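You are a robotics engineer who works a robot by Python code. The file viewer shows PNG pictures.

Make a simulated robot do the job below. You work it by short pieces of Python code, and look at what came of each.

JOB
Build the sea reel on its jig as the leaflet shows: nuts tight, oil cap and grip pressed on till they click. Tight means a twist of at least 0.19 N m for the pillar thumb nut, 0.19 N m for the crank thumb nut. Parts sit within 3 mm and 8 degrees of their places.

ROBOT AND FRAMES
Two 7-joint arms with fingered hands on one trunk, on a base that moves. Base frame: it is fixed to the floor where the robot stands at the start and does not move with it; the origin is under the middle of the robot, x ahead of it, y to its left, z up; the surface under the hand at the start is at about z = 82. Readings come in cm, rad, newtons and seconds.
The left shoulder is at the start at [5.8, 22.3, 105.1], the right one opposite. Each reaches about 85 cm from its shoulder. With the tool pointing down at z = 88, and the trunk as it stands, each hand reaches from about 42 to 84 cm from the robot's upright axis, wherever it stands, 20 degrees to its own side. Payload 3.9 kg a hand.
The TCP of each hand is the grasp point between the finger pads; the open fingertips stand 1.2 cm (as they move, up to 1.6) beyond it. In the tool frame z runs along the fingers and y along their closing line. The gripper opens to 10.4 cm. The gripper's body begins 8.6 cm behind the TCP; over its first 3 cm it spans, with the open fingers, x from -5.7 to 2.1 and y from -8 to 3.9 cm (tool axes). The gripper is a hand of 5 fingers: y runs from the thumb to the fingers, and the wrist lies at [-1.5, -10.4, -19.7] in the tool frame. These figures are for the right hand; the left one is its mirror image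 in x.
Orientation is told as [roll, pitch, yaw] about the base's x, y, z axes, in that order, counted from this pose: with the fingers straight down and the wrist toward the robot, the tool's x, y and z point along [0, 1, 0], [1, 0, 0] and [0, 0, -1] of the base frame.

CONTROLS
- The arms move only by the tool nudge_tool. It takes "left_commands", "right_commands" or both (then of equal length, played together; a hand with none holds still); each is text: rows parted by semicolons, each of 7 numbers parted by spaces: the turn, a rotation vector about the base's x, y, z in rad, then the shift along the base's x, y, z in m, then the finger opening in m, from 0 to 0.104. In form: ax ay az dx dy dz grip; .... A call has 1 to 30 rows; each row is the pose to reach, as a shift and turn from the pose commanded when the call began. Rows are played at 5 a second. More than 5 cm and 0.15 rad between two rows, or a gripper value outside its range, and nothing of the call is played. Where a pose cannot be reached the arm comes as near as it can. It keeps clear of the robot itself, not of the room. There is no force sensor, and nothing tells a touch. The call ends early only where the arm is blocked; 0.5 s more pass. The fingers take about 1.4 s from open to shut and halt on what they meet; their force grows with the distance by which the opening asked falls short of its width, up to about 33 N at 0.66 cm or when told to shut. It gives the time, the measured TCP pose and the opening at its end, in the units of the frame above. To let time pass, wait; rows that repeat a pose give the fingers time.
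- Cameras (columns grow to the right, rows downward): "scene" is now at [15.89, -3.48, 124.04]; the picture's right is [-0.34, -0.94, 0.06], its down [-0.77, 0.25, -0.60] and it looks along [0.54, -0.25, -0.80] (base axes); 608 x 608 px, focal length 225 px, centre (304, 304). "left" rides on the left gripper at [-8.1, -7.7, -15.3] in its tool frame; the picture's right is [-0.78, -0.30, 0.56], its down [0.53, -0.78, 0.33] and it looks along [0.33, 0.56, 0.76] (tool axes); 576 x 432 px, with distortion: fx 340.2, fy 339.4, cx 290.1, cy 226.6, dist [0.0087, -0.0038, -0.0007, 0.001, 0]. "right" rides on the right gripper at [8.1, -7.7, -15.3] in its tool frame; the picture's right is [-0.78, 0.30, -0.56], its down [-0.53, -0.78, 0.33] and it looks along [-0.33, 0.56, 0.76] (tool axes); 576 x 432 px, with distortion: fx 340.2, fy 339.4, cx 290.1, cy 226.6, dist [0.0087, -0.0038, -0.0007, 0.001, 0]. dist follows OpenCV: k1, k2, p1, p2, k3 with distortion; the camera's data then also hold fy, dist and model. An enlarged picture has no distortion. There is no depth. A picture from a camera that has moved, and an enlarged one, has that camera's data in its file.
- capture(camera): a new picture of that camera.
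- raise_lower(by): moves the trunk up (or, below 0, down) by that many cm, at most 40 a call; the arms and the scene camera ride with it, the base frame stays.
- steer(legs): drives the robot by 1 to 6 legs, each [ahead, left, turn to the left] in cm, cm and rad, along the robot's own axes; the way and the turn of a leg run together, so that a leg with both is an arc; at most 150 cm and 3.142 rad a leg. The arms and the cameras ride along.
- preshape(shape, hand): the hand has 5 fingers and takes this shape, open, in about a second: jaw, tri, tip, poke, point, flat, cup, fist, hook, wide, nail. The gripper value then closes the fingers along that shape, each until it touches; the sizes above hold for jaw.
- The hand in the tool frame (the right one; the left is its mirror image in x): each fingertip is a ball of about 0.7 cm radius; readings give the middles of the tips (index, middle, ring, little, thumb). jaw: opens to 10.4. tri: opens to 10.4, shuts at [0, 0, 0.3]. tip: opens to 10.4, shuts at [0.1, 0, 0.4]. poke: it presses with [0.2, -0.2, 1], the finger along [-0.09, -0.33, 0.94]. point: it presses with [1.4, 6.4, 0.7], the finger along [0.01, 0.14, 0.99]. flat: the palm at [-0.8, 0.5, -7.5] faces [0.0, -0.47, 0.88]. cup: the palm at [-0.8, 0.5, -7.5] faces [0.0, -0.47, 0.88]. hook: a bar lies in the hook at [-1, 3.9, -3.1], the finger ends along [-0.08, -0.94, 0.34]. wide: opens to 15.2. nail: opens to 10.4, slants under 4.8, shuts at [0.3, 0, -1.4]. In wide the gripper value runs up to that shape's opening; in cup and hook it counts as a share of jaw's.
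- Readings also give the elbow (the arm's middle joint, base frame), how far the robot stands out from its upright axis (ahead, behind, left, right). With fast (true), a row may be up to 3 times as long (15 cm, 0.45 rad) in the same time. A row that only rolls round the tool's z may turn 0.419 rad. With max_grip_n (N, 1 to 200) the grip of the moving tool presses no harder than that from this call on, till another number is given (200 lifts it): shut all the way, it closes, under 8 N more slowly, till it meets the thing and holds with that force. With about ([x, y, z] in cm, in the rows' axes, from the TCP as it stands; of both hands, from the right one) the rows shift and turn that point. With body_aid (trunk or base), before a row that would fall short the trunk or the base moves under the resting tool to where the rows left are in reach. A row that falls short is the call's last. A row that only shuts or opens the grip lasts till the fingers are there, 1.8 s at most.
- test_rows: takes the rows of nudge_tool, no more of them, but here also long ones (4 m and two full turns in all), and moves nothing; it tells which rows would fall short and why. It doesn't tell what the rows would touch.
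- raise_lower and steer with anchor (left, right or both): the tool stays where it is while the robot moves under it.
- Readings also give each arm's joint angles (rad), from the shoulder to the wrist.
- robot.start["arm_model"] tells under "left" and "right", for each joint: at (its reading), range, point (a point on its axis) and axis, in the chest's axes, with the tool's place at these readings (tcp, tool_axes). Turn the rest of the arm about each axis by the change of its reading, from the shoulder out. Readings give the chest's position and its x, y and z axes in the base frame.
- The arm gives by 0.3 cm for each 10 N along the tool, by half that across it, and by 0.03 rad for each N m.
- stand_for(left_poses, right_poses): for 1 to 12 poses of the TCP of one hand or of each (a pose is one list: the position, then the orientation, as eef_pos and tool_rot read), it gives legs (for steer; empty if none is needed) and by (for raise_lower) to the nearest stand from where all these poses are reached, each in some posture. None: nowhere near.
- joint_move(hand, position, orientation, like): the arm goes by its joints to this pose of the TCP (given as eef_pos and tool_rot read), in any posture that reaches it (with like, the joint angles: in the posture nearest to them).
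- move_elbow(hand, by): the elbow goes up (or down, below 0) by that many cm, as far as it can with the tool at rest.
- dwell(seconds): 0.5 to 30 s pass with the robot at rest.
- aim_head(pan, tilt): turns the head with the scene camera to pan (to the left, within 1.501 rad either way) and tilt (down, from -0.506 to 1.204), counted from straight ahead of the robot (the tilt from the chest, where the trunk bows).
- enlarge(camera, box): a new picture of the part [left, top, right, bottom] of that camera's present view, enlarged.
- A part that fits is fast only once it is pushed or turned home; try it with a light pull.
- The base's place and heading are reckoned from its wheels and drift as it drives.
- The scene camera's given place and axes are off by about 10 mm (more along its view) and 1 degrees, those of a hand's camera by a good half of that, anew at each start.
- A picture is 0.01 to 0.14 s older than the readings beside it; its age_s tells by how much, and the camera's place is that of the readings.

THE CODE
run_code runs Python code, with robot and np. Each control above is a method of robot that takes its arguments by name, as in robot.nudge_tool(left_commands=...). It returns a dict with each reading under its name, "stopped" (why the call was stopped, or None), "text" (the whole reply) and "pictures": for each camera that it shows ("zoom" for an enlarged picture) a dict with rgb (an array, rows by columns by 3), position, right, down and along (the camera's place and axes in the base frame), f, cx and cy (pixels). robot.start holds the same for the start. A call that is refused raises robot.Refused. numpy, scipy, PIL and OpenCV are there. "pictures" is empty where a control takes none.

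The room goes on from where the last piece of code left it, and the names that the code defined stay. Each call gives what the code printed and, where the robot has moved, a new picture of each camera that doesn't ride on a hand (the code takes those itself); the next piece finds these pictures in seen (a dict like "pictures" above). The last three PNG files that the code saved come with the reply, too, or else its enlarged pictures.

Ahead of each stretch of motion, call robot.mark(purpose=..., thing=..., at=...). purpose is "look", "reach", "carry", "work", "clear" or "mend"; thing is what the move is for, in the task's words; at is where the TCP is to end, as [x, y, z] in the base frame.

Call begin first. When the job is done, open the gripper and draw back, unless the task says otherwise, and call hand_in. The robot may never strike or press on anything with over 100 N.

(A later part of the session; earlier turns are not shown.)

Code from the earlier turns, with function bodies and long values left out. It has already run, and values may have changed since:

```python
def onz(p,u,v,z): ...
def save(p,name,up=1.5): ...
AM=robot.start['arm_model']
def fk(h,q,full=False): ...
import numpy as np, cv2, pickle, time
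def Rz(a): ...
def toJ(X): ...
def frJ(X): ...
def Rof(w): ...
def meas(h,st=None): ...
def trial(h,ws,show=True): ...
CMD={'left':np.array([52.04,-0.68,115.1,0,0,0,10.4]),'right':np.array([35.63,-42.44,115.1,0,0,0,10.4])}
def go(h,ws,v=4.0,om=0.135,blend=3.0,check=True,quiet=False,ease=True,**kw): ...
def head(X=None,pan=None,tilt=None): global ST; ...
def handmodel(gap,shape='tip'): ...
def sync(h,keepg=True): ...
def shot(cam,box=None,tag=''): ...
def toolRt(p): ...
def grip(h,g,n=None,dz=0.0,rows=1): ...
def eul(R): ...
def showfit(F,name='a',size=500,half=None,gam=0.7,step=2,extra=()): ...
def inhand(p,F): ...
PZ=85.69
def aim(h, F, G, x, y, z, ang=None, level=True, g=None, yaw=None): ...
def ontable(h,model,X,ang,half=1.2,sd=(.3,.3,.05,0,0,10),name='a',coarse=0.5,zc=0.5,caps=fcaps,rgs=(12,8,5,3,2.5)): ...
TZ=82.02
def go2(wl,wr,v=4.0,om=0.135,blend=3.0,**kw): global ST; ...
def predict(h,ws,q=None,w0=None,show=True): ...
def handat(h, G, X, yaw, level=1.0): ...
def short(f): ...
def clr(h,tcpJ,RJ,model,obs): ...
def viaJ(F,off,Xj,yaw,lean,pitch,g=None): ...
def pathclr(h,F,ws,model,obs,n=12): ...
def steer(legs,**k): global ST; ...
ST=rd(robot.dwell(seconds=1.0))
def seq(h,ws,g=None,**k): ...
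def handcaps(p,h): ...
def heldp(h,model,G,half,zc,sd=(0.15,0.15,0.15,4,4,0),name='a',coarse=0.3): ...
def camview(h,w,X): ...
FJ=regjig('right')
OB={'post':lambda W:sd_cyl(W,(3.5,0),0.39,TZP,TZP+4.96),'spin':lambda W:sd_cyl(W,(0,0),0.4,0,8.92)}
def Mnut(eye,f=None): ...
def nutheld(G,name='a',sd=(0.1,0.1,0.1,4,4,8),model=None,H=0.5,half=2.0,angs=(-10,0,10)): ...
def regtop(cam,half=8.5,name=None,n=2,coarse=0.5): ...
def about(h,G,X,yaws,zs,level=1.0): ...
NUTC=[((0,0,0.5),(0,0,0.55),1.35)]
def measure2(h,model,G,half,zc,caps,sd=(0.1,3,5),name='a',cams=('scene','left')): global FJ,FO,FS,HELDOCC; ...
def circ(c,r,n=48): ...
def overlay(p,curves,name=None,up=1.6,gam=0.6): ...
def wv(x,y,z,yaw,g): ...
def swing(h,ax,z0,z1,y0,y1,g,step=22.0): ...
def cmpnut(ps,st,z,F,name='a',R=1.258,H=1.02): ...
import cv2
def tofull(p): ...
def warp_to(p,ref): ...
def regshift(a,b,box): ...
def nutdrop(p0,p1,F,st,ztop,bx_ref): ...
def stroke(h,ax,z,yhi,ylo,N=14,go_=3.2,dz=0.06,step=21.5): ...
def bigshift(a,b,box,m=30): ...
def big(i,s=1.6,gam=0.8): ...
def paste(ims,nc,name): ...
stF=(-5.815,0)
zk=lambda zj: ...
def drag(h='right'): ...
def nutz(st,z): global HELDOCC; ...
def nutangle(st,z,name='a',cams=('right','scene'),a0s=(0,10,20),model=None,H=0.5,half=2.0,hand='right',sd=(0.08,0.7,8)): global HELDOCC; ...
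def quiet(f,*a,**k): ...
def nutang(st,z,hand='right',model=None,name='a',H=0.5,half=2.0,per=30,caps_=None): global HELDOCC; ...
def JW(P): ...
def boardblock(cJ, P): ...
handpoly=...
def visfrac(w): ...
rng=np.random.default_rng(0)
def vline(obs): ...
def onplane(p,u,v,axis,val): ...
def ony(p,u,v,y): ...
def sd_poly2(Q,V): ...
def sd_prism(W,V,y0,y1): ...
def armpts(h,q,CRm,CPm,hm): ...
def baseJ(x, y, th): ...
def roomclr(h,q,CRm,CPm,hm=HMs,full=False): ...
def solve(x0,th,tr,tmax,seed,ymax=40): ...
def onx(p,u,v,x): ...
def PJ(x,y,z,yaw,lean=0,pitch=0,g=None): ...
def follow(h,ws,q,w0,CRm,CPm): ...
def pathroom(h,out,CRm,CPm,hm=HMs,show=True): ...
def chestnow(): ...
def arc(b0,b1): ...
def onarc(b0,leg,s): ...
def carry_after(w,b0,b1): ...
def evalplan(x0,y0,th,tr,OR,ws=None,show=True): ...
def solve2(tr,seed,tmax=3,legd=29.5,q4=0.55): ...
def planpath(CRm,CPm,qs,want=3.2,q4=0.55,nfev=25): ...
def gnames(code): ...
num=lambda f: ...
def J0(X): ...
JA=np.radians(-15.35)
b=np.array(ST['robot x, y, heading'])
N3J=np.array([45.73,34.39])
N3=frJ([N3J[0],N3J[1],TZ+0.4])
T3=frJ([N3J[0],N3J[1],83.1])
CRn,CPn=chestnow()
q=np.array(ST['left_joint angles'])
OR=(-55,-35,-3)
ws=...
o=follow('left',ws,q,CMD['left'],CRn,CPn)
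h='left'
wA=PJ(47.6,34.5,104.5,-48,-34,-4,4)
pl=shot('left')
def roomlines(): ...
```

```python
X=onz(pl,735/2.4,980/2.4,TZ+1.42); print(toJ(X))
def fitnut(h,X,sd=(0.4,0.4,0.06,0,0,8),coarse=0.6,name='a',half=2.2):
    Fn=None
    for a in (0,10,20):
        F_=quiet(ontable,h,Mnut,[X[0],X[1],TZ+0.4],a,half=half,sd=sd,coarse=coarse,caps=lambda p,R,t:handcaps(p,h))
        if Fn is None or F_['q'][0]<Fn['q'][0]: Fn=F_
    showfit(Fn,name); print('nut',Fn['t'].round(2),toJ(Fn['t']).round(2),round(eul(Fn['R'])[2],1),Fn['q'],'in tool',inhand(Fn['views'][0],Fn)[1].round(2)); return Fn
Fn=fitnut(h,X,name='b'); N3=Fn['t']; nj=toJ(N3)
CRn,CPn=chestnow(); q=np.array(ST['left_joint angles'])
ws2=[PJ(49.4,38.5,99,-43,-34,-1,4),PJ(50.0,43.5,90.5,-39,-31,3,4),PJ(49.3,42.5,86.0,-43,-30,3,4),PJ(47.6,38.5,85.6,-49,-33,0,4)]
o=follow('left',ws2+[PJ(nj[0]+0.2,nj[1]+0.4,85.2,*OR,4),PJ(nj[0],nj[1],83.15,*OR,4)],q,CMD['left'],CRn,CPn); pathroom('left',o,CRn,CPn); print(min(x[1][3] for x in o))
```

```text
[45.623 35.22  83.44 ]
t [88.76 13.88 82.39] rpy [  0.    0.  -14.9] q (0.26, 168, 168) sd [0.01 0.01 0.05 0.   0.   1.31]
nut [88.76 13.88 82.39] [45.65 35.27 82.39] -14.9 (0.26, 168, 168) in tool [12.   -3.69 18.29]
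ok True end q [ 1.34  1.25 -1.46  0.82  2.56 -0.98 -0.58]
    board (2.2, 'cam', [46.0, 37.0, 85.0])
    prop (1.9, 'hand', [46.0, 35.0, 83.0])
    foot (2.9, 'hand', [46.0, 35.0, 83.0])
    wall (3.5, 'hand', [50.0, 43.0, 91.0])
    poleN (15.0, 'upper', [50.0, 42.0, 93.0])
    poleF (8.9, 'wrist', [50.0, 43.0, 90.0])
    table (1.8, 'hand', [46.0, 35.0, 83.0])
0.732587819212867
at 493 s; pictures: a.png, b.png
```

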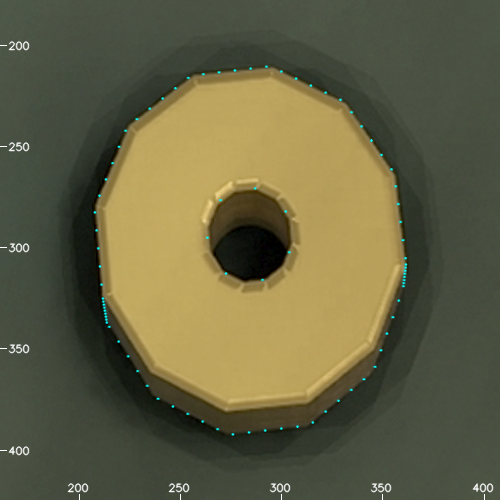

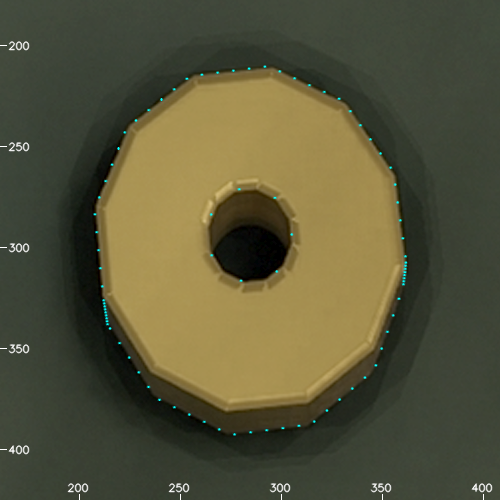

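```python
go(h,ws2,v=2.2,blend=2.0)
pl=shot('left'); overlay(pl,roomlines(),'b',up=2.4,gam=0.7)
Fn=fitnut(h,N3,name='a',sd=(0.3,0.3,0.06,0,0,8),coarse=0.5); N3=Fn['t']
print(roomclr('left',np.array(ST['left_joint angles']),*chestnow(),full=True)[0])
```

```text
left t 495.7 at [ 91.39  16.43  85.55 -48.87 -32.72   0.     3.7 ] err [-0.1  -0.05 -0.05  0.13  0.28  0.  ] q [ 1.48  1.29 -1.53  0.8   2.44 -1.   -0.43] elbow [ 66.  46. 106.]
   tips [[0.04, 2.71, 0.31], [0.96, -0.43, -4.65], [2.49, -0.75, -5.63], [3.58, -0.79, -6.22], [0.12, -2.72, 0.3]] chest [13.45, 30.8, 108.84]
t [88.82 14.   82.32] rpy [ 0.   0.  13.1] q (0.25, 166, 168) sd [0.   0.02 0.03 0.   0.   0.89]
nut [88.82 14.   82.32] [45.68 35.4  82.32] 13.1 (0.25, 166, 168) in tool [-1.26  0.14  4.54]
{'board': (2.6, 'cam'), 'prop': (4.9, 'hand'), 'foot': (5.6, 'hand'), 'wall': (5.2, 'hand'), 'poleN': (15.5, 'upper'), 'poleF': (12.2, 'wrist'), 'table': (4.2, 'hand')}
at 496 s; pictures: scene, b.png, a.png
```

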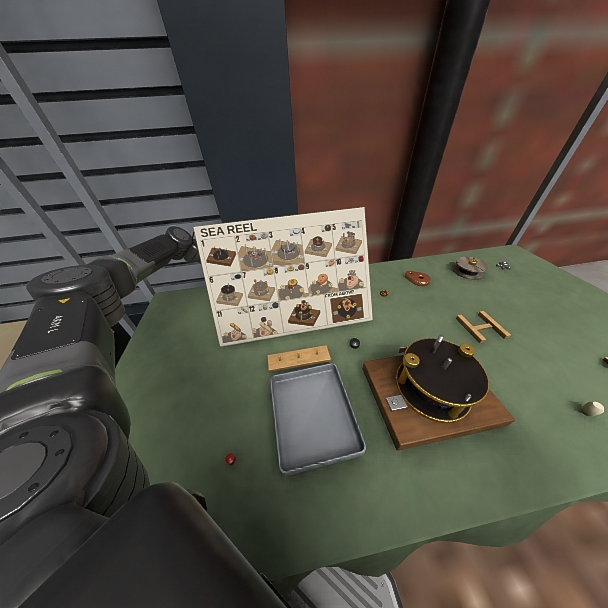

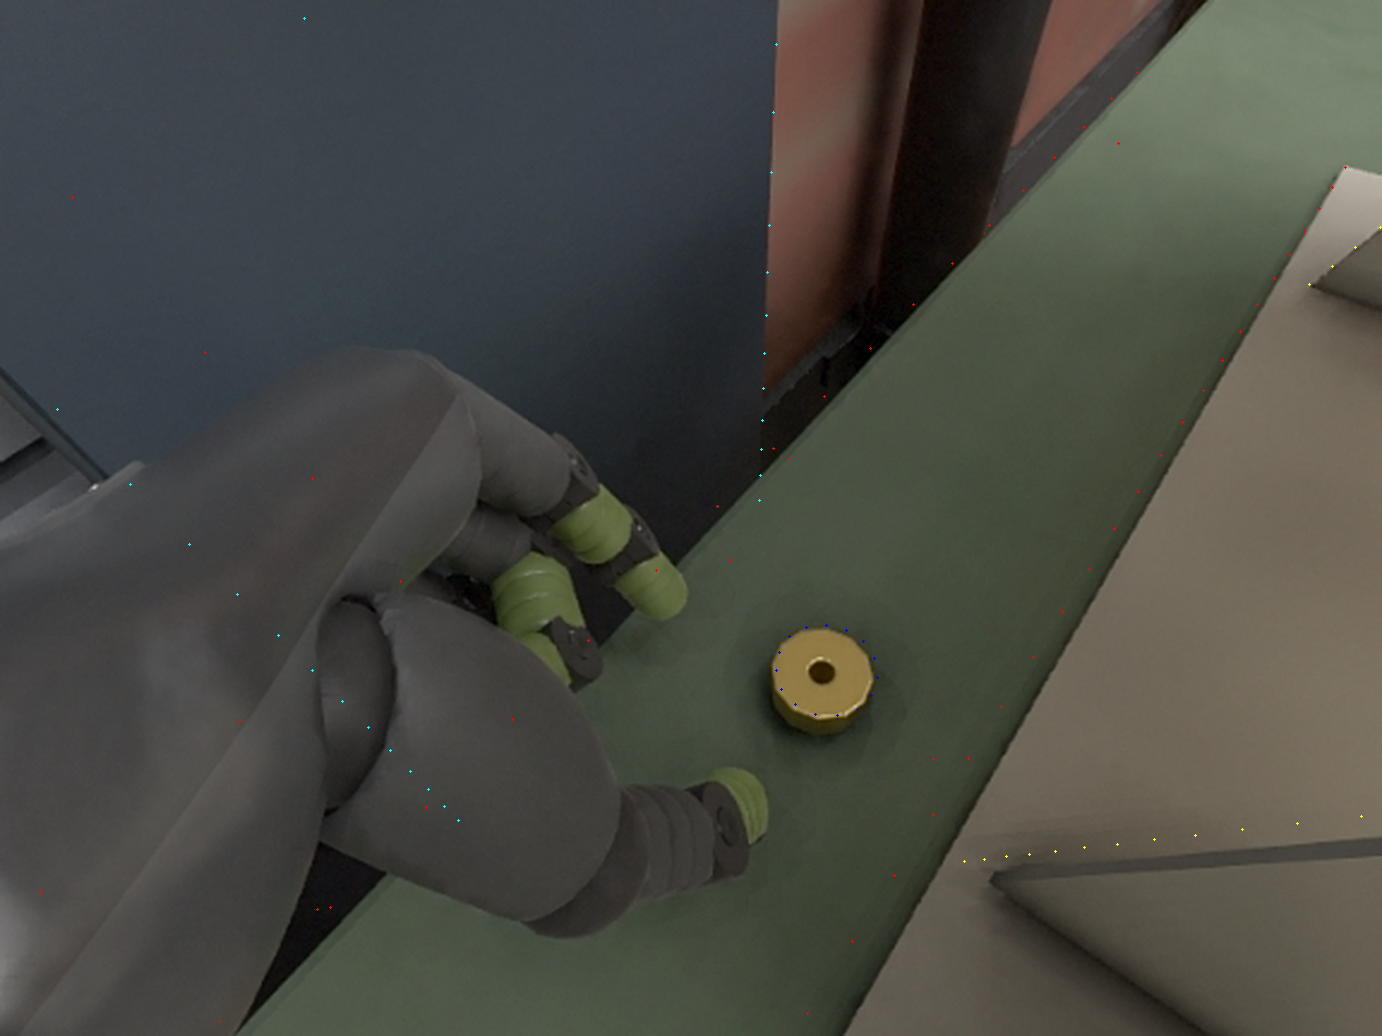

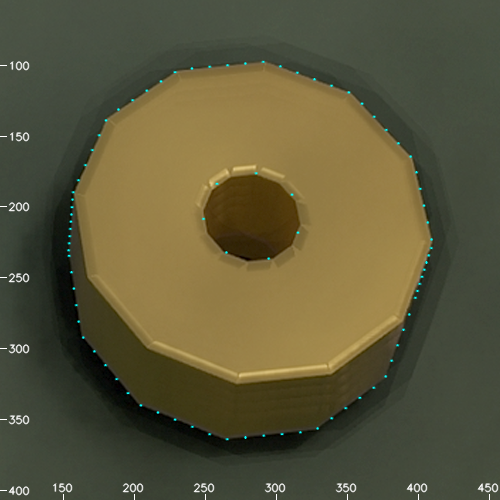

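```python
OFFL=(0.05,0,0.35)
wg=viaJ(Fn,OFFL,(0,0,0.58),-60,-33,-2,4.0); print(wg)
wh=wg+np.r_[0.25,0.45,1.7,2,0,0,0]
CRn,CPn=chestnow(); q=np.array(ST['left_joint angles'])
o=follow('left',[wh,wg],q,CMD['left'],CRn,CPn); pathroom('left',o,CRn,CPn)
go(h,[wh,wg],v=1.3,blend=0.8)
Fn=fitnut(h,N3,name='a',sd=(0.3,0.3,0.08,0,0,8),coarse=0.5); N3=Fn['t']
Rt,tt=toolRt(Fn['views'][0]); T=np.array(ST['left_fingertips'])[[0,4]]@Rt.T+tt; print('tips rel nut',(T-N3).round(2),'pinch centre',(Rt@np.array(OFFL)+tt-N3).round(2))
pl=shot('left'); save(pl,'b',2)
```

```text
[ 89.067  14.135  83.357 -60.    -33.     -2.      4.   ]
ok True end q [ 1.42  1.18 -1.5   0.68  2.53 -1.12 -0.65]
    board (2.4, 'cam', [47.0, 37.0, 85.0])
    prop (2.4, 'hand', [46.0, 36.0, 83.0])
    foot (3.4, 'hand', [46.0, 36.0, 83.0])
    wall (5.3, 'hand', [47.0, 38.0, 85.0])
    poleN (15.8, 'upper', [47.0, 38.0, 85.0])
    poleF (12.8, 'wrist', [47.0, 38.0, 85.0])
    table (2.2, 'hand', [46.0, 36.0, 83.0])
left t 497.1 at [ 89.    14.05  83.32 -60.16 -33.23  -2.12   3.72] err [-0.07 -0.09 -0.04 -0.16 -0.23 -0.12] q [ 1.4   1.18 -1.47  0.67  2.52 -1.13 -0.65] elbow [ 67.  43. 104.]
   tips [[0.04, 2.71, 0.31], [0.96, -0.43, -4.65], [2.49, -0.75, -5.63], [3.58, -0.79, -6.22], [-0.04, -2.66, 0.27]] chest [13.43, 30.78, 108.85]
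t [88.77 14.   82.23] rpy [ 0.   0.  12.8] q (0.24, 168, 168) sd [0.01 0.02 0.03 0.   0.   0.85]
nut [88.77 14.   82.23] [45.63 35.39 82.23] 12.8 (0.24, 168, 168) in tool [ 0.4  -0.11  0.99]
tips rel nut [[ 1.44 -2.39  0.87]
 [-1.26  2.25  0.75]] pinch centre [ 0.09 -0.04  0.73]
at 497 s; pictures: scene, a.png, b.png
```

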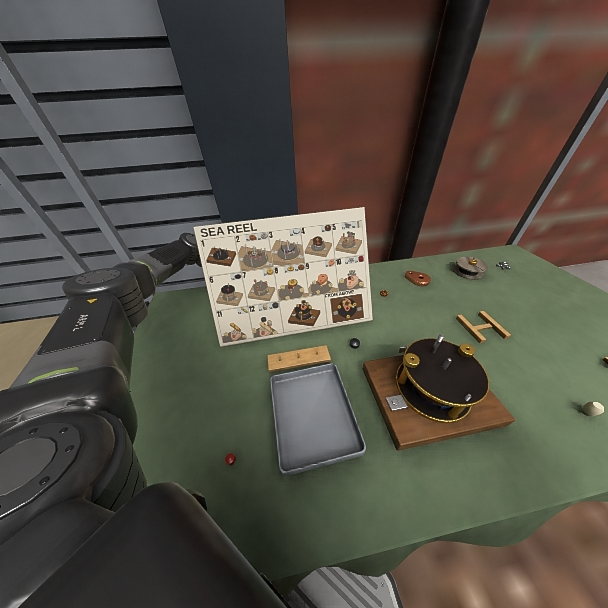

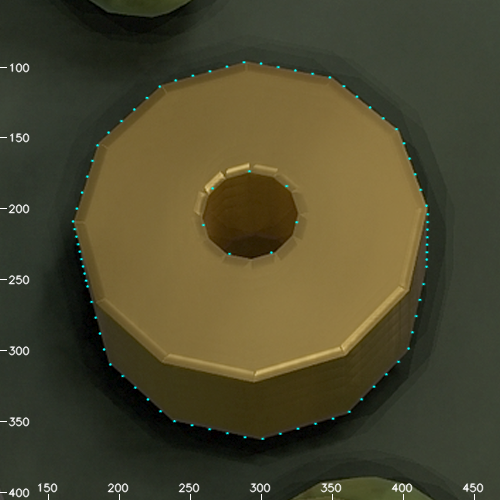

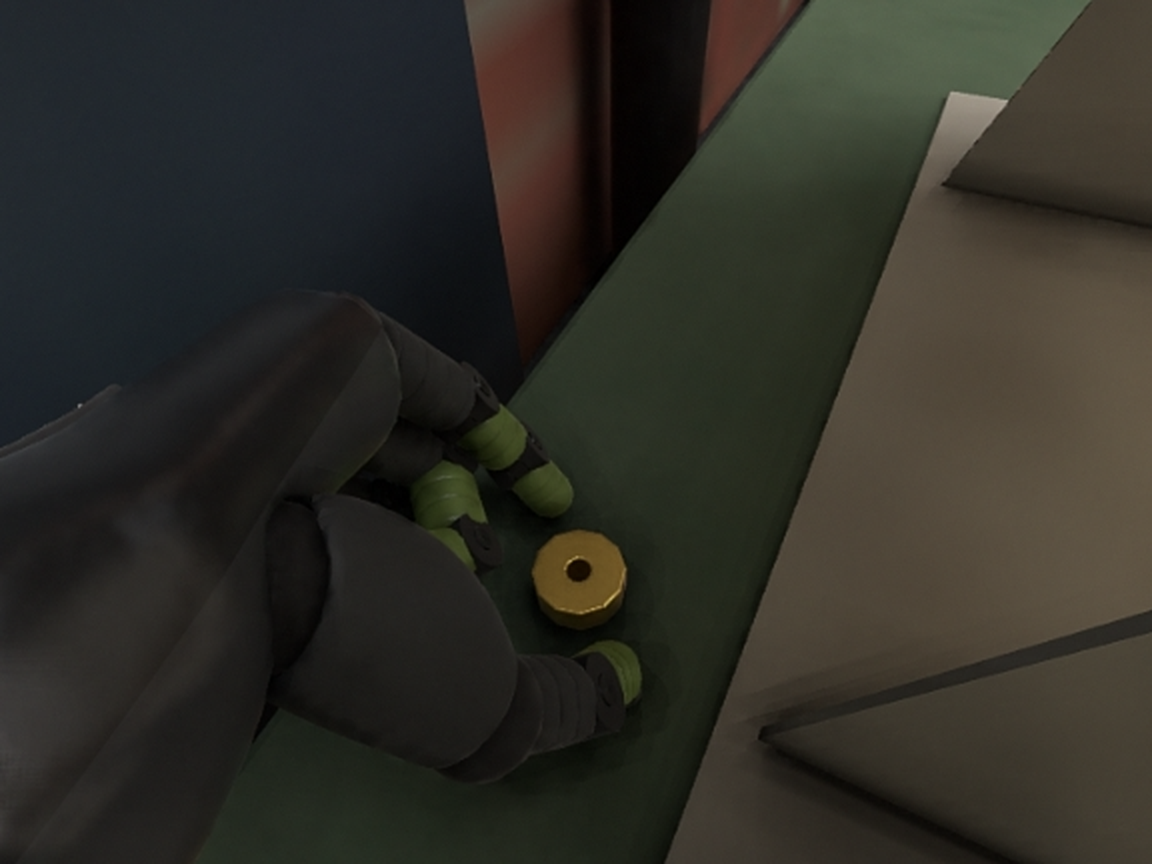

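```python
G0=inhand(Fn['views'][0],Fn)
w=CMD[h].copy(); w[:3]+=[-0.06,0.03,-0.16]; w2=w.copy(); w2[6]=0
seq(h,[w,w2,w2],max_grip_n=11)
print(ST['left_fingertips'])
robot.mark(purpose='carry',thing='pillar thumb nut',at=[float(x) for x in frJ([-5.815,0,94.6])])
c=CMD[h].copy(); d=frJ([0.35,0.5,0])-frJ([0,0,0])
seq(h,[c+np.r_[0,0,0.6,0,0,0,0],c+np.r_[d[0]*0.5,d[1]*0.5,1.2,0,0,0,0],c+np.r_[d[0],d[1],1.8,0,0,0,0]])
print(short(nutheld)); print(short(heldp))
G0=(G0[0],G0[1]+Rof(c).T@np.array([0.06,-0.03,0.16]))
G3=heldp(h,Mnut,G0,2.0,0.5,sd=(0.15,0.15,0.15,4,4,6))
print(G3)
```

```text
left t 498.9 at [ 88.89  14.04  83.21 -60.16 -33.17  -1.95   1.68] err [-0.12 -0.13  0.01 -0.16 -0.17  0.05] q [ 1.4   1.18 -1.47  0.68  2.52 -1.12 -0.65] elbow [ 67.  42. 105.]
[[-0.08, 1.29, 0.42], [0.9, -0.39, -5.42], [2.49, -0.79, -6.17], [3.6, -0.7, -6.69], [-0.04, -2.07, 0.31]]
left t 499.9 at [ 89.51  14.42  84.97 -60.16 -33.17  -1.95   1.65] err [ 0.03 -0.14 -0.03 -0.16 -0.17  0.05] q [ 1.44  1.19 -1.46  0.66  2.49 -1.16 -0.63] elbow [ 67.  43. 105.]
model copy to_bool if_true pop_top Mnut =>model; shot + NULL 'right' call1 =>b; SH .pop + NULL|self call0 pop_top fromhand + NULL b, G call2 unpack_sequence =>R, t; look + NULL 'right' t, R 0 0 H L3 @ + half ('half',) call_kw =>p; None =>best; angs get_iter for_iter =>a; register + NULL p, model R Rz + NULL np .radians + NULL|self a call1 call1 @ t, sd <fn> make_function 0.25 (12, 8, 5, 3, 2.5) ('caps', 'coarse', 'rgs') call_kw =>F; F 'q' [] 0 [] F 'q' [] 1 [] F 'q' [] 2 [] / / =>sc; best if_none sc, best 0 [] bool(<) if_true jump_backward sc, F L2 =>best; jump_backward end_for pop_top best 1 [] =>F; showfit + NULL F, name call2 pop_top inhand + NULL p, F call2 =>G2; print + NULL 'in hand' G2 1 [] .round + NULL|self 2 call1 'tilt in tool'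 np .degrees + NULL|self G2 0 [] None 2 : 2 L2 [] call1 .round + NULL|self 1 call1 'turned' np .degrees + NULL|self Rot .from_matrix + NULL|self G2 0 [] G 0 [] .T @ call1 .as_rotvec + NULL|self call0 call1 .round + NULL|self 1 call1 ST 'right_fingertips' [] ST 'right_finger_gap' [] call8 pop_top G2 RET;
shot + NULL h call1 =>b; SH .pop + NULL|self call0 pop_top fromhand + NULL b, G call2 unpack_sequence =>R, t; look + NULL h t, R 0 0 zc L3 @ + half ('half',) call_kw =>p; register + NULL p, model R, t sd h L1 <fn> make_function set_function_attribute closure coarse (14, 8, 5, 3, 2.5) ('caps', 'coarse', 'rgs') call_kw =>F; showfit + NULL F, name call2 F 'ts' store_subscr inhand + NULL p, F call2 =>G2; print + NULL 'in hand' G2 1 [] .round + NULL|self 2 call1 'turned' np .degrees + NULL|self Rot .from_matrix + NULL|self G2 0 [] G 0 [] .T @ call1 .as_rotvec + NULL|self call0 call1 .round + NULL|self 1 call1 call4 pop_top G2 RET;
t [89.14 14.61 83.89] rpy [-0.3  1.  15. ] q (0.17, 111, 112) sd [0.01 0.02 0.04 1.08 0.64 0.96]
in hand [ 0.41 -0.27  0.92] turned [-1.3 -1.  -1.8]
(array([[ 0.823,  0.198, -0.532],
       [ 0.255, -0.966,  0.035],
       [-0.507, -0.164, -0.846]]), array([ 0.406, -0.274,  0.922]))
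at 500 s; pictures: scene, a.png
```

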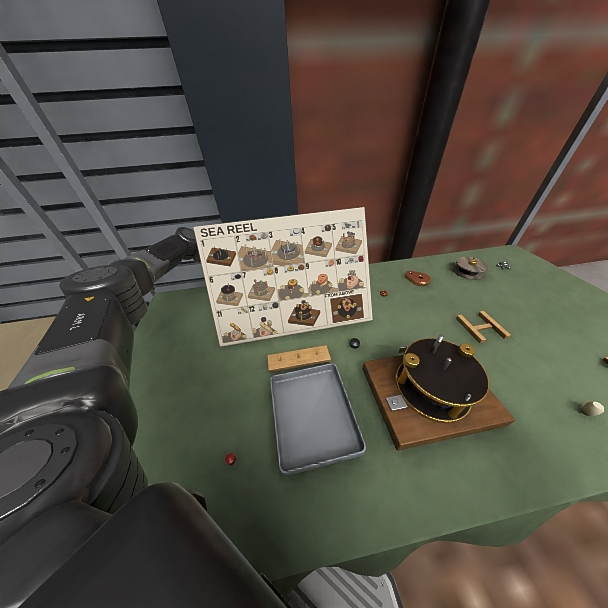

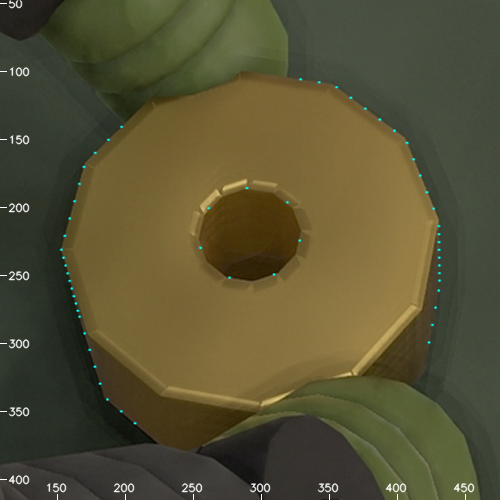

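```python
SF=frJ([stF[0],stF[1],0])
def zbase(zj): return PZ+zj
CRn,CPn=chestnow(); q=np.array(ST['left_joint angles'])
wsout=[PJ(47.8,38.5,85.7,-49,-33,0,0),PJ(49.3,42.5,86.5,-43,-31,2,0),PJ(50.0,43.5,90.5,-39,-31,3,0),PJ(49.4,38.5,99,-43,-33,-1,0),PJ(46.5,30.5,111,-50,-33,-2,0),PJ(38,23,116,-52,-33,-2,0),PJ(22,15,113,-50,-33,-2,0)]
for yaw in (-60,-45,-30):
    wt=handat('left',G3,[SF[0],SF[1],zbase(8.3)],yaw); wt[6]=0
    ws=wsout+[wt+np.r_[3,1,9,0,0,0,0],wt+np.r_[0,0,1.5,0,0,0,0],wt]
    o=follow('left',ws,q,CMD['left'],CRn,CPn); b=pathroom('left',o,CRn,CPn,show=False)
    RJ=Rz(-JA)@Rof(wt); tJ=toJ(wt[:3])-[0,0,PZ+1.1]
    print(yaw,wt.round(1),all(x[2] for x in o),o[-1][1].round(2),{k:b[k][0] for k in b},clr('left',tJ,RJ,handmodel(1.7),OB),'elbow',toJ(CRn@fk('left',o[-1][1],True)[2][3]+CPn).round(0),trial('left',ws,show=False)[1][:80])
def strokerange(h,X,CRm,CPm,q0,w0,ystart,lo,hi):
    wS=wv(X[0],X[1],X[2],ystart,0); o=follow(h,[wS],q0,w0,CRm,CPm); qS=o[-1][1]; out=[]
    for ye in (lo,hi):
        o=follow(h,[wv(X[0],X[1],X[2],ye,0)],qS,wS,CRm,CPm); last=ystart; ez=200
        for w,qq,ok in o:
            e=CRm@fk(h,qq,True)[2][3]+CPm; m=min((qq-AM[h]['rg'][:,0]).min(),(AM[h]['rg'][:,1]-qq).min())
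            if not ok or e[2]<97 or m<0.03: break
            last=w[3]; ez=min(ez,e[2])
        out.append((round(last),round(ez)))
    return out
X=[SF[0],SF[1],93.5]
print('right here',strokerange('right',X,CRn,CPn,np.array(ST['right_joint angles']),CMD['right'],0,-200,200))
```

```text
-60 [ 30.   -6.6  95.  -60.  -32.1  -2.    0. ] True [ 1.94  0.51 -1.73  2.27  0.86 -1.12  2.17] {'board': 2.6, 'prop': 3.8, 'foot': 5.1, 'wall': 3.5, 'poleN': 15.2, 'poleF': 8.9, 'table': 4.0} [(0.68, 'spin:9'), (2.49, 'post:12')] elbow [ 18.  36. 115.] every row is in reach
-45 [ 30.1  -6.6  95.  -45.  -32.1  -2.    0. ] True [ 2.02  0.36 -1.77  2.28  0.87 -1.36  2.51] {'board': 2.6, 'prop': 3.8, 'foot': 5.1, 'wall': 3.5, 'poleN': 15.2, 'poleF': 8.9, 'table': 4.0} [(1.24, 'spin:6'), (3.71, 'post:9')] elbow [ 15.  32. 118.] every row is in reach
-30 [ 30.1  -6.5  95.  -30.  -32.1  -2.    0. ] True [ 2.08  0.21 -1.8   2.24  0.98 -1.56  2.79] {'board': 2.6, 'prop': 3.8, 'foot': 5.1, 'wall': 3.5, 'poleN': 15.2, 'poleF': 8.9, 'table': 4.0} [(1.79, 'spin:1'), (4.43, 'post:2')] elbow [ 12.  28. 120.] every row is in reach
right here [(-139, 105), (190, 103)]
at 500 s; pictures: scene
```

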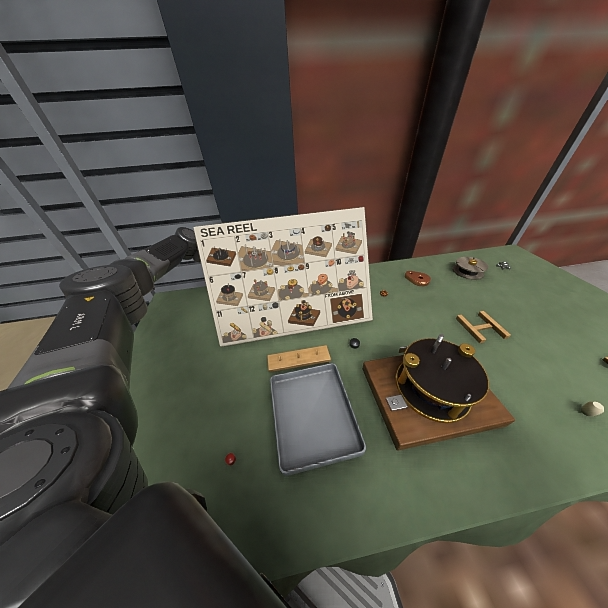

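```python
go(h,wsout[:6],v=2.6,blend=2.0)
G3=heldp(h,Mnut,G3,2.0,0.5,sd=(0.15,0.15,0.15,4,4,6))
XS=frJ([stF[0],stF[1],PZ+8])
for w in [PJ(-15,-14,98,60,0,0,3.6),PJ(-14,-12,97,70,0,-10,3.6),PJ(-12,-13,97,85,0,-12,3.6),PJ(-16,-11,96,50,0,-15,3.6)]:
    o=predict('right',[w]); print(camview('right',w,[XS,frJ([0,0,PZ+6])]))
```

```text
left t 504.9 at [ 78.03   4.05 115.88 -52.02 -33.17  -2.01   1.68] err [-0.1  -0.02 -0.12 -0.02 -0.17 -0.01] q [ 2.11  1.13 -1.41  1.17  1.87 -1.33  0.41] elbow [ 66.  42. 115.]
   tips [[0.02, 1.34, 0.46], [0.79, -0.27, -5.74], [2.52, -0.56, -6.33], [3.71, -0.58, -6.92], [-0.11, -2.15, 0.21]] chest [13.52, 30.73, 109.09]
t [ 77.71   4.13 114.83] rpy [-0.7  1.2 22.9] q (0.15, 115, 116) sd [0.01 0.02 0.04 1.13 0.77 0.92]
in hand [ 0.4  -0.28  0.9 ] turned [-0.2 -0.3  0.3]
right ok True lowest elbow [-12. -16. 106.] end q [ 1.52  0.85 -1.02  1.57  2.11 -1.81 -1.2 ] end elbow [-12. -16. 106.]
(array([[358., 180.,  33.],
       [384., 209.,  38.]]), array([  6., -20., 113.]))
right ok True lowest elbow [-10. -16. 104.] end q [ 1.47  0.78 -1.02  1.47  2.23 -1.87 -1.35] end elbow [-10. -16. 104.]
(array([[355., 226.,  32.],
       [381., 262.,  37.]]), array([  8., -23., 111.]))
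right ok True lowest elbow [ -7. -16. 105.] end q [ 1.67  0.65 -1.35  1.23  2.35 -1.98 -1.67] end elbow [ -5. -17. 109.]
(array([[361., 244.,  32.],
       [386., 290.,  36.]]), array([ 11., -27., 110.]))
right ok True lowest elbow [-17. -13. 104.] end q [ 1.36  1.01 -1.    1.69  2.29 -1.55 -1.17] end elbow [-17. -13. 104.]
(array([[335., 203.,  32.],
       [359., 227.,  37.]]), array([  4., -18., 109.]))
at 505 s; pictures: scene, a.png
```

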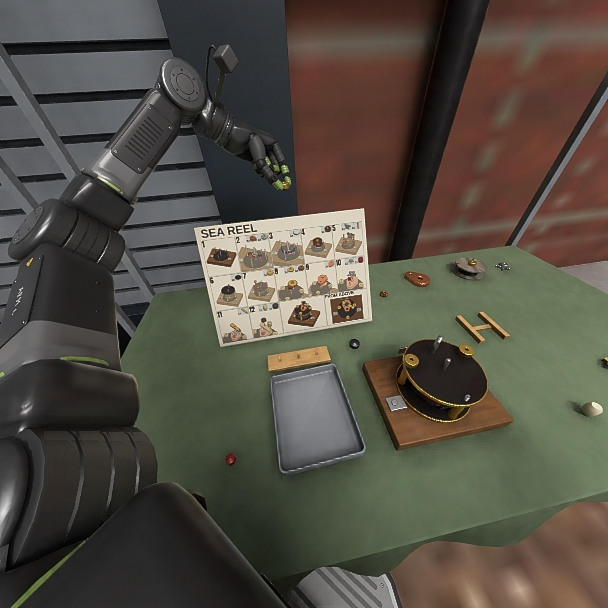

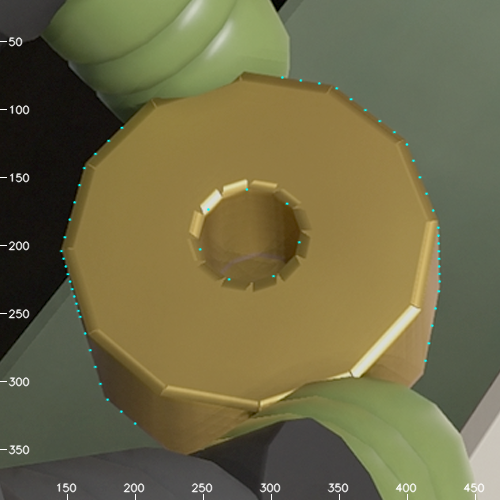

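```python
TG=np.array([XS,frJ([0,0,PZ+6.4]),frJ([-5,-4,PZ+6.4]),frJ([0,-6,PZ+6.4])])
best=[]
for k in range(4000):
    w=PJ(rng.uniform(-18,-4),rng.uniform(-16,-8),rng.uniform(97,104),rng.uniform(40,110),0,rng.uniform(-15,0),3.6)
    uv,tc=camview('right',w,TG)
    m=min(min(-cv2.pointPolygonTest(handpoly,(float(u),float(v)),True),u,v,576-u,432-v) for u,v in uv[:,:2])
    best.append((m,w,uv[0],toJ(tc)))
best.sort(key=lambda b:-b[0])
for b in best[:8]: print(round(b[0]),toJ(b[1][:3]).round(0),b[1][3:6].round(0),b[2],b[3].round(0))
```

```text
43 [ -5. -16.  98.] [41.  0. -2.] [201. 102.  29.] [-16. -18. 113.]
42 [ -5. -14. 103.] [ 41.   0. -12.] [175. 182.  32.] [-18. -18. 116.]
41 [ -5. -16. 102.] [43.  0. -8.] [186. 151.  32.] [-17. -19. 117.]
40 [ -5. -15. 100.] [41.  0. -7.] [192. 127.  30.] [-17. -19. 114.]
38 [ -5. -14. 102.] [42.  0. -4.] [185. 155.  31.] [-17. -17. 117.]
38 [ -5. -15. 104.] [46.  0. -5.] [193. 158.  32.] [-16. -19. 118.]
37 [ -5. -14. 101.] [ 43.   0. -12.] [184. 160.  30.] [-17. -19. 114.]
34 [ -4. -12. 102.] [ 43.   0. -12.] [177. 193.  30.] [-17. -17. 116.]
at 505 s; pictures: none, as the robot has not moved
```

```python
wt=handat('left',G3,[SF[0],SF[1],zbase(8.4)],-45); wt[6]=0
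RW=PJ(-5,-14.5,101,42,0,-9,3.6)
go2([PJ(22,15,113,-50,-33,-2,0),wt+np.r_[3,1,9,0,0,0,0],wt+np.r_[0,0,1.5,0,0,0,0],wt],[RW],v=3.5)
head(frJ([-3,0,PZ+6]))
G3,F=measure2('left',Mnut,G3,2.0,0.5,NUTC,cams=('scene','right'))
```

```text
left t 509.6 at [ 29.9   -6.59  95.03 -45.32 -31.68  -1.72   1.81] err [-0.17  0.   -0.04 -0.28  0.13 -0.08] q [ 1.98  0.38 -1.75  2.29  0.86 -1.38  2.48] elbow [ 59.  18. 117.]
   tips [[-0.08, 1.48, 0.35], [0.79, -0.27, -5.74], [2.52, -0.56, -6.33], [3.71, -0.58, -6.92], [-0.12, -1.98, 0.22]] chest [13.48, 30.56, 109.07]
right t 509.6 at [ 26.44 -20.5  101.02  42.17  -0.4   -9.     3.66] err [-0.3   0.21  0.02  0.17 -0.4   0.  ] q [ 1.55  0.67 -0.97  1.34  2.05 -1.64 -0.99] elbow [ -7. -17. 106.]
t [35.47 -8.02 85.5 ] rpy [ -0.1  -0.3 -14.7] q (0.5, 212, 214) sd [0.01 0.02 0.03 0.14 0.13 0.14]
t [35.48 -8.09 85.54] rpy [ -0.2  -0.4 -15.4] q (0.28, 347, 468) sd [0.02 0.05 0.07 0.12 0.13 0.16]
t [35.62 -7.92 85.59] rpy [ -0.1  -0.2 -15.1] q (0.53, 599, 633) sd [0.02 0.01 0.02 0.07 0.06 0.15]
hand only: part in jig [-5.99 -0.11  8.48] [ 0.2  0.  44.4]
t [-5.94 -0.13  8.41] rpy [ 1.4 -0.7 45.1] q [('left', 0.5, 114), ('scene', 1.24, 53), ('right', 0.28, 109)] sd [0.01 0.   0.   0.41 0.46 0.64]
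   in hand [ 0.44 -0.23  0.96] shift [0.04 0.05 0.06] turned [ 0.4  1.  -1.1]
at 511 s; pictures: scene, a.png
```

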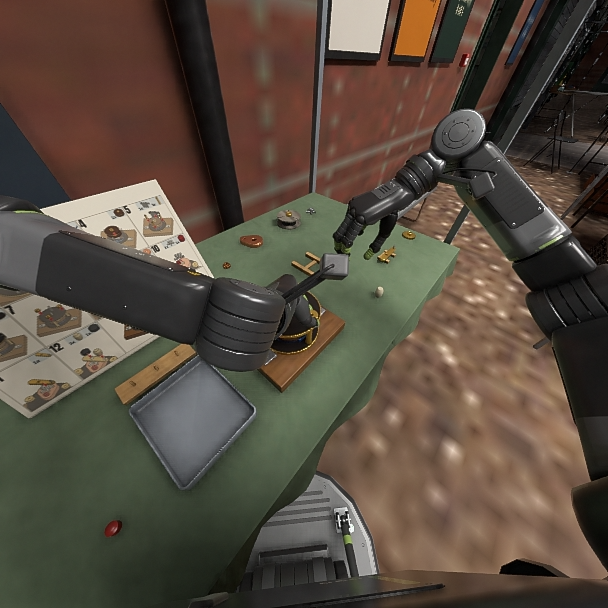

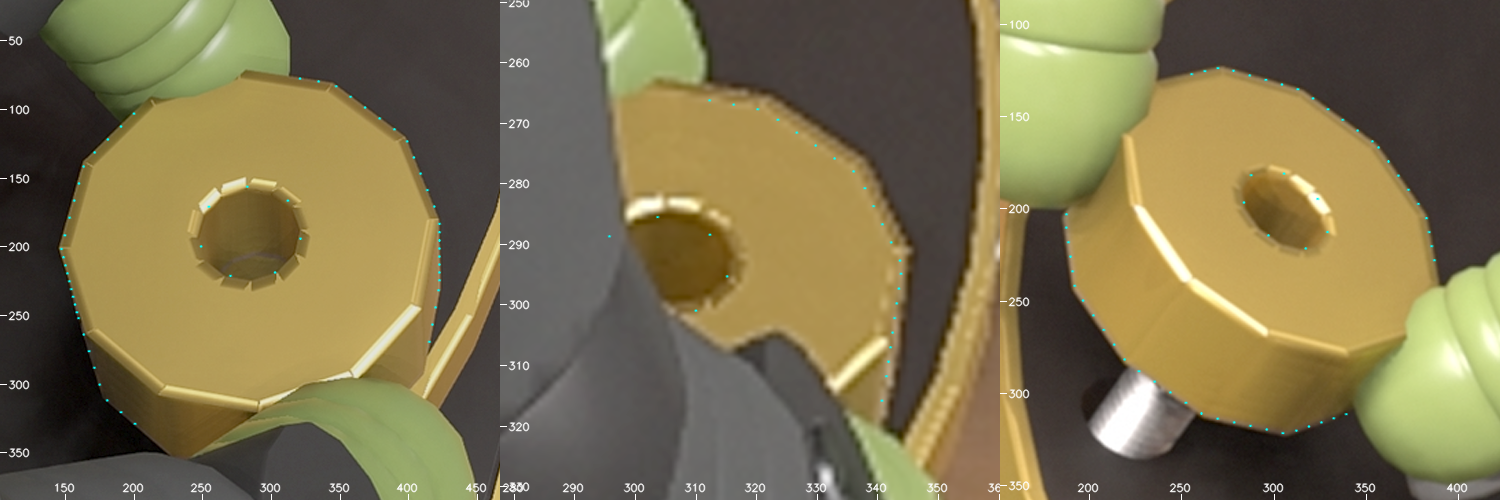

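```python
G3,F=measure2('left',Mnut,G3,2.0,0.5,NUTC,cams=('right',))
w=aim('left',FJ,G3,-5.815,0,7.85,g=0); c=CMD['left'].copy()
seq('left',[c+(w-c)*np.array([1,1,0.5,1,1,1,1]),w])
G3,F=measure2('left',Mnut,G3,2.0,0.5,NUTC,cams=('right',))
```

```text
t [35.47 -8.02 85.5 ] rpy [ -0.1  -0.3 -14.7] q (0.5, 212, 214) sd [0.01 0.02 0.03 0.14 0.13 0.14]
t [35.62 -7.92 85.59] rpy [ -0.2  -0.2 -15.1] q (0.53, 596, 630) sd [0.02 0.01 0.02 0.07 0.06 0.15]
hand only: part in jig [-5.95 -0.13  8.41] [ 1.4 -0.8 45.1]
t [-5.94 -0.13  8.41] rpy [ 1.5 -0.9 45. ] q [('left', 0.5, 114), ('right', 0.48, 109)] sd [0.01 0.   0.   0.42 0.48 0.65]
   in hand [ 0.44 -0.23  0.96] shift [0. 0. 0.] turned [0.2 0.2 0. ]
left t 511.7 at [ 30.21  -6.5   94.47 -45.15 -33.12  -2.86   1.81] err [-0.01 -0.04 -0.05 -0.15 -0.03  0.04] q [ 1.96  0.39 -1.77  2.32  0.8  -1.39  2.52] elbow [ 59.  18. 117.]
t [35.53 -8.05 85.4 ] rpy [ -0.1  -0.3 -14.8] q (0.5, 230, 231) sd [0.01 0.02 0.03 0.14 0.12 0.21]
t [35.61 -7.94 85.58] rpy [ -0.1  -0.2 -15.1] q (0.54, 596, 621) sd [0.02 0.01 0.02 0.07 0.06 0.15]
hand only: part in jig [-5.79  0.08  8.02] [ 0.1  0.2 45.2]
t [-5.79  0.07  8.  ] rpy [ 0.2  0.2 45. ] q [('left', 0.51, 113), ('right', 0.26, 107)] sd [0.01 0.   0.   0.41 0.48 0.67]
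   in hand [ 0.45 -0.23  0.98] shift [0.01 0.   0.02] turned [ 0.2 -0.   0.1]
at 512 s; pictures: scene, a.png
```

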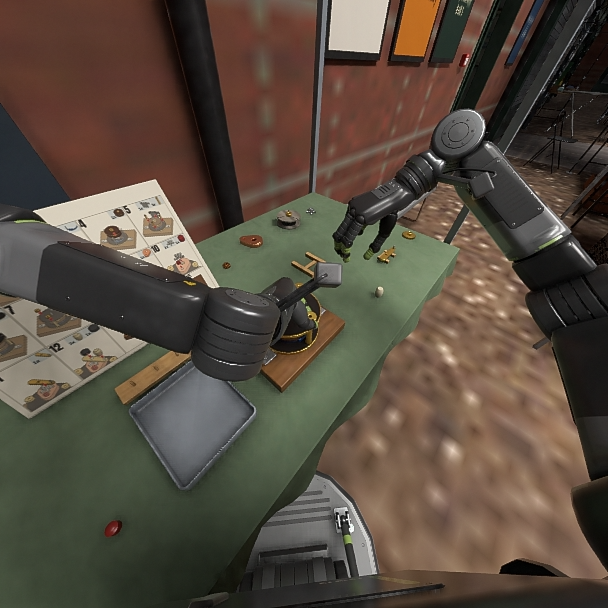

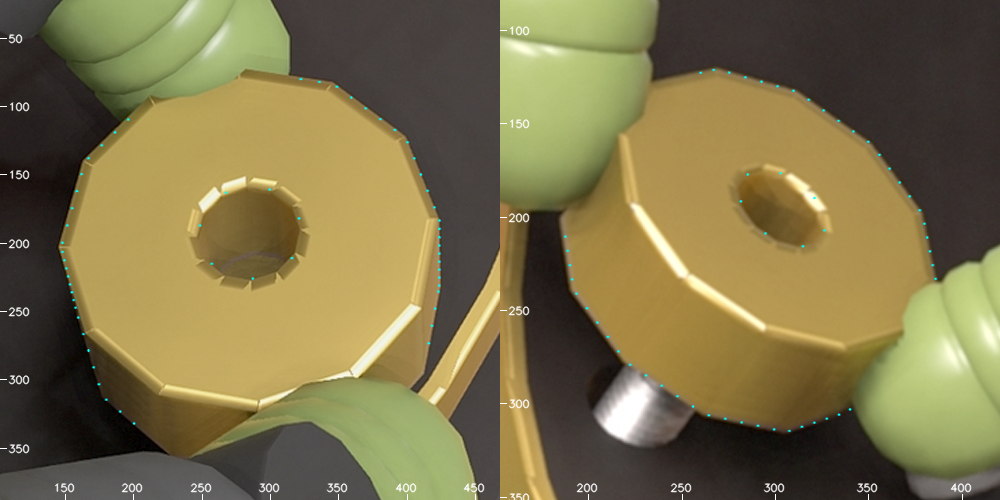

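```python
w=aim('left',FJ,G3,-5.81,0.0,7.17,g=0); c=CMD['left'].copy()
seq('left',[c+(w-c)*np.array([1,1,s,1,1,1,1]) for s in (0.15,0.35,0.55,0.72,0.87,1.0)])
G3,F=measure2('left',Mnut,G3,2.0,0.5,NUTC,cams=('right',))
```

```text
left t 513.4 at [ 30.12  -6.64  93.74 -45.21 -32.77  -3.5    1.67] err [-0.07 -0.11  0.05 -0.2   0.13 -0.3 ] q [ 1.95  0.38 -1.78  2.31  0.77 -1.4   2.52] elbow [ 59.  18. 116.]
t [35.52 -8.11 85.51] rpy [ -0.1  -0.3 -14.8] q (0.48, 216, 217) sd [0.01 0.02 0.03 0.14 0.12 0.17]
t [35.63 -7.92 85.57] rpy [ -0.1  -0.2 -15. ] q (0.54, 580, 610) sd [0.02 0.01 0.02 0.07 0.06 0.15]
hand only: part in jig [-5.79  0.01  7.19] [-0.3 -0.2 44.9]
t [-5.77  0.03  7.28] rpy [ 0.4 -0.7 44.9] q [('left', 0.46, 114), ('right', 0.42, 107)] sd [0.01 0.   0.   0.43 0.49 0.66]
   in hand [ 0.43 -0.22  0.88] shift [-0.02  0.01 -0.09] turned [ 0.5  0.7 -0.3]
at 513 s; pictures: scene, a.png
```

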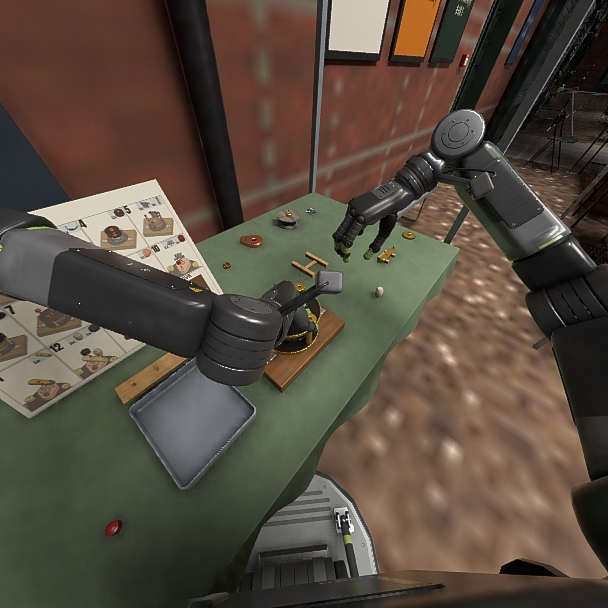

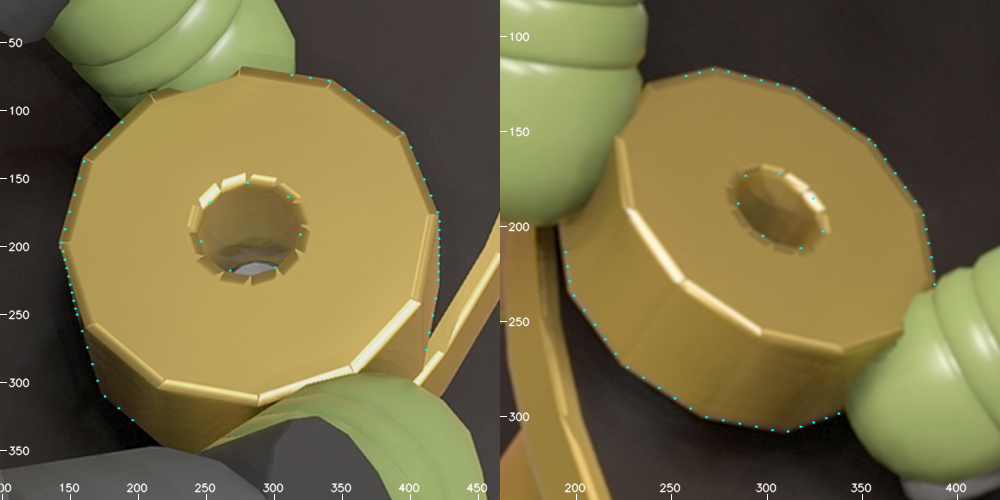

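```python
c0=CMD['left'].copy(); Xn=c0[:3]+Rof(c0)@G3[1]
robot.mark(purpose='work',thing='pillar thumb nut',at=[float(x) for x in c0[:3]])
ws=about('left',G3,Xn,[-50,-55,-60],[Xn[2]-0.04]*3,level=0.0)
print([w.round(2) for w in ws], pathclr('left',FJ,ws,handmodel(1.7),OB), pathclr('left',FJ,ws,handmodel(3.6),OB))
seq('left',ws)
robot.mark(purpose='clear',thing='pillar thumb nut',at=[float(x) for x in frJ([-3,24,99])])
grip('left',3.6,200)
Fx=quiet(regtop,'right'); 
a=nutang(stF,7.26,hand='left',name='b')
```

```text
[array([ 30.18,  -6.55,  93.65, -50.  , -32.91,  -3.2 ,    nan]), array([ 30.18,  -6.57,  93.65, -55.  , -32.91,  -3.2 ,    nan]), array([ 30.17,  -6.59,  93.65, -60.  , -32.91,  -3.2 ,    nan])] [(1.23, 'spin:6', np.float64(1.0)), (0.99, 'spin:9', np.float64(1.0)), (0.71, 'spin:9', np.float64(1.0))] [(1.23, 'spin:6', np.float64(1.0)), (0.99, 'spin:9', np.float64(1.0)), (0.71, 'spin:9', np.float64(1.0))]
left t 514.7 at [ 30.07  -6.66  93.74 -60.22 -32.77  -3.5    1.65] err [-0.1  -0.07  0.09 -0.22  0.13 -0.3 ] q [ 1.96  0.51 -1.82  2.3   0.75 -1.08  2.26] elbow [ 61.  22. 116.]
left t 516.2 at [ 30.23  -6.59  93.55 -60.16 -32.72  -3.44   3.6 ] err [ 0.06 -0.   -0.1  -0.16  0.19 -0.24] q [ 1.96  0.51 -1.82  2.3   0.75 -1.08  2.26] elbow [ 61.  22. 116.]
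   tips [[-0.03, 2.53, 0.4], [0.81, -0.42, -4.77], [2.48, -0.66, -5.83], [3.74, -0.78, -6.39], [-0.08, -2.6, 0.27]] chest [13.5, 30.56, 109.04]
t [29.98 -6.54 92.8 ] rpy [-0.1 -0.1 18.4] q (0.18, 166, 168) sd [0.01 0.01 0.03 0.44 0.38 0.8 ]
nut [-5.8  -0.01  7.28] ang [(np.float64(3.7), 0.18), (np.float64(4.0), 0.21), (np.float64(4.4), 0.22), (np.float64(4.2), 0.24)] (0.18, 166, 168)
at 516 s; pictures: scene, b.png
```

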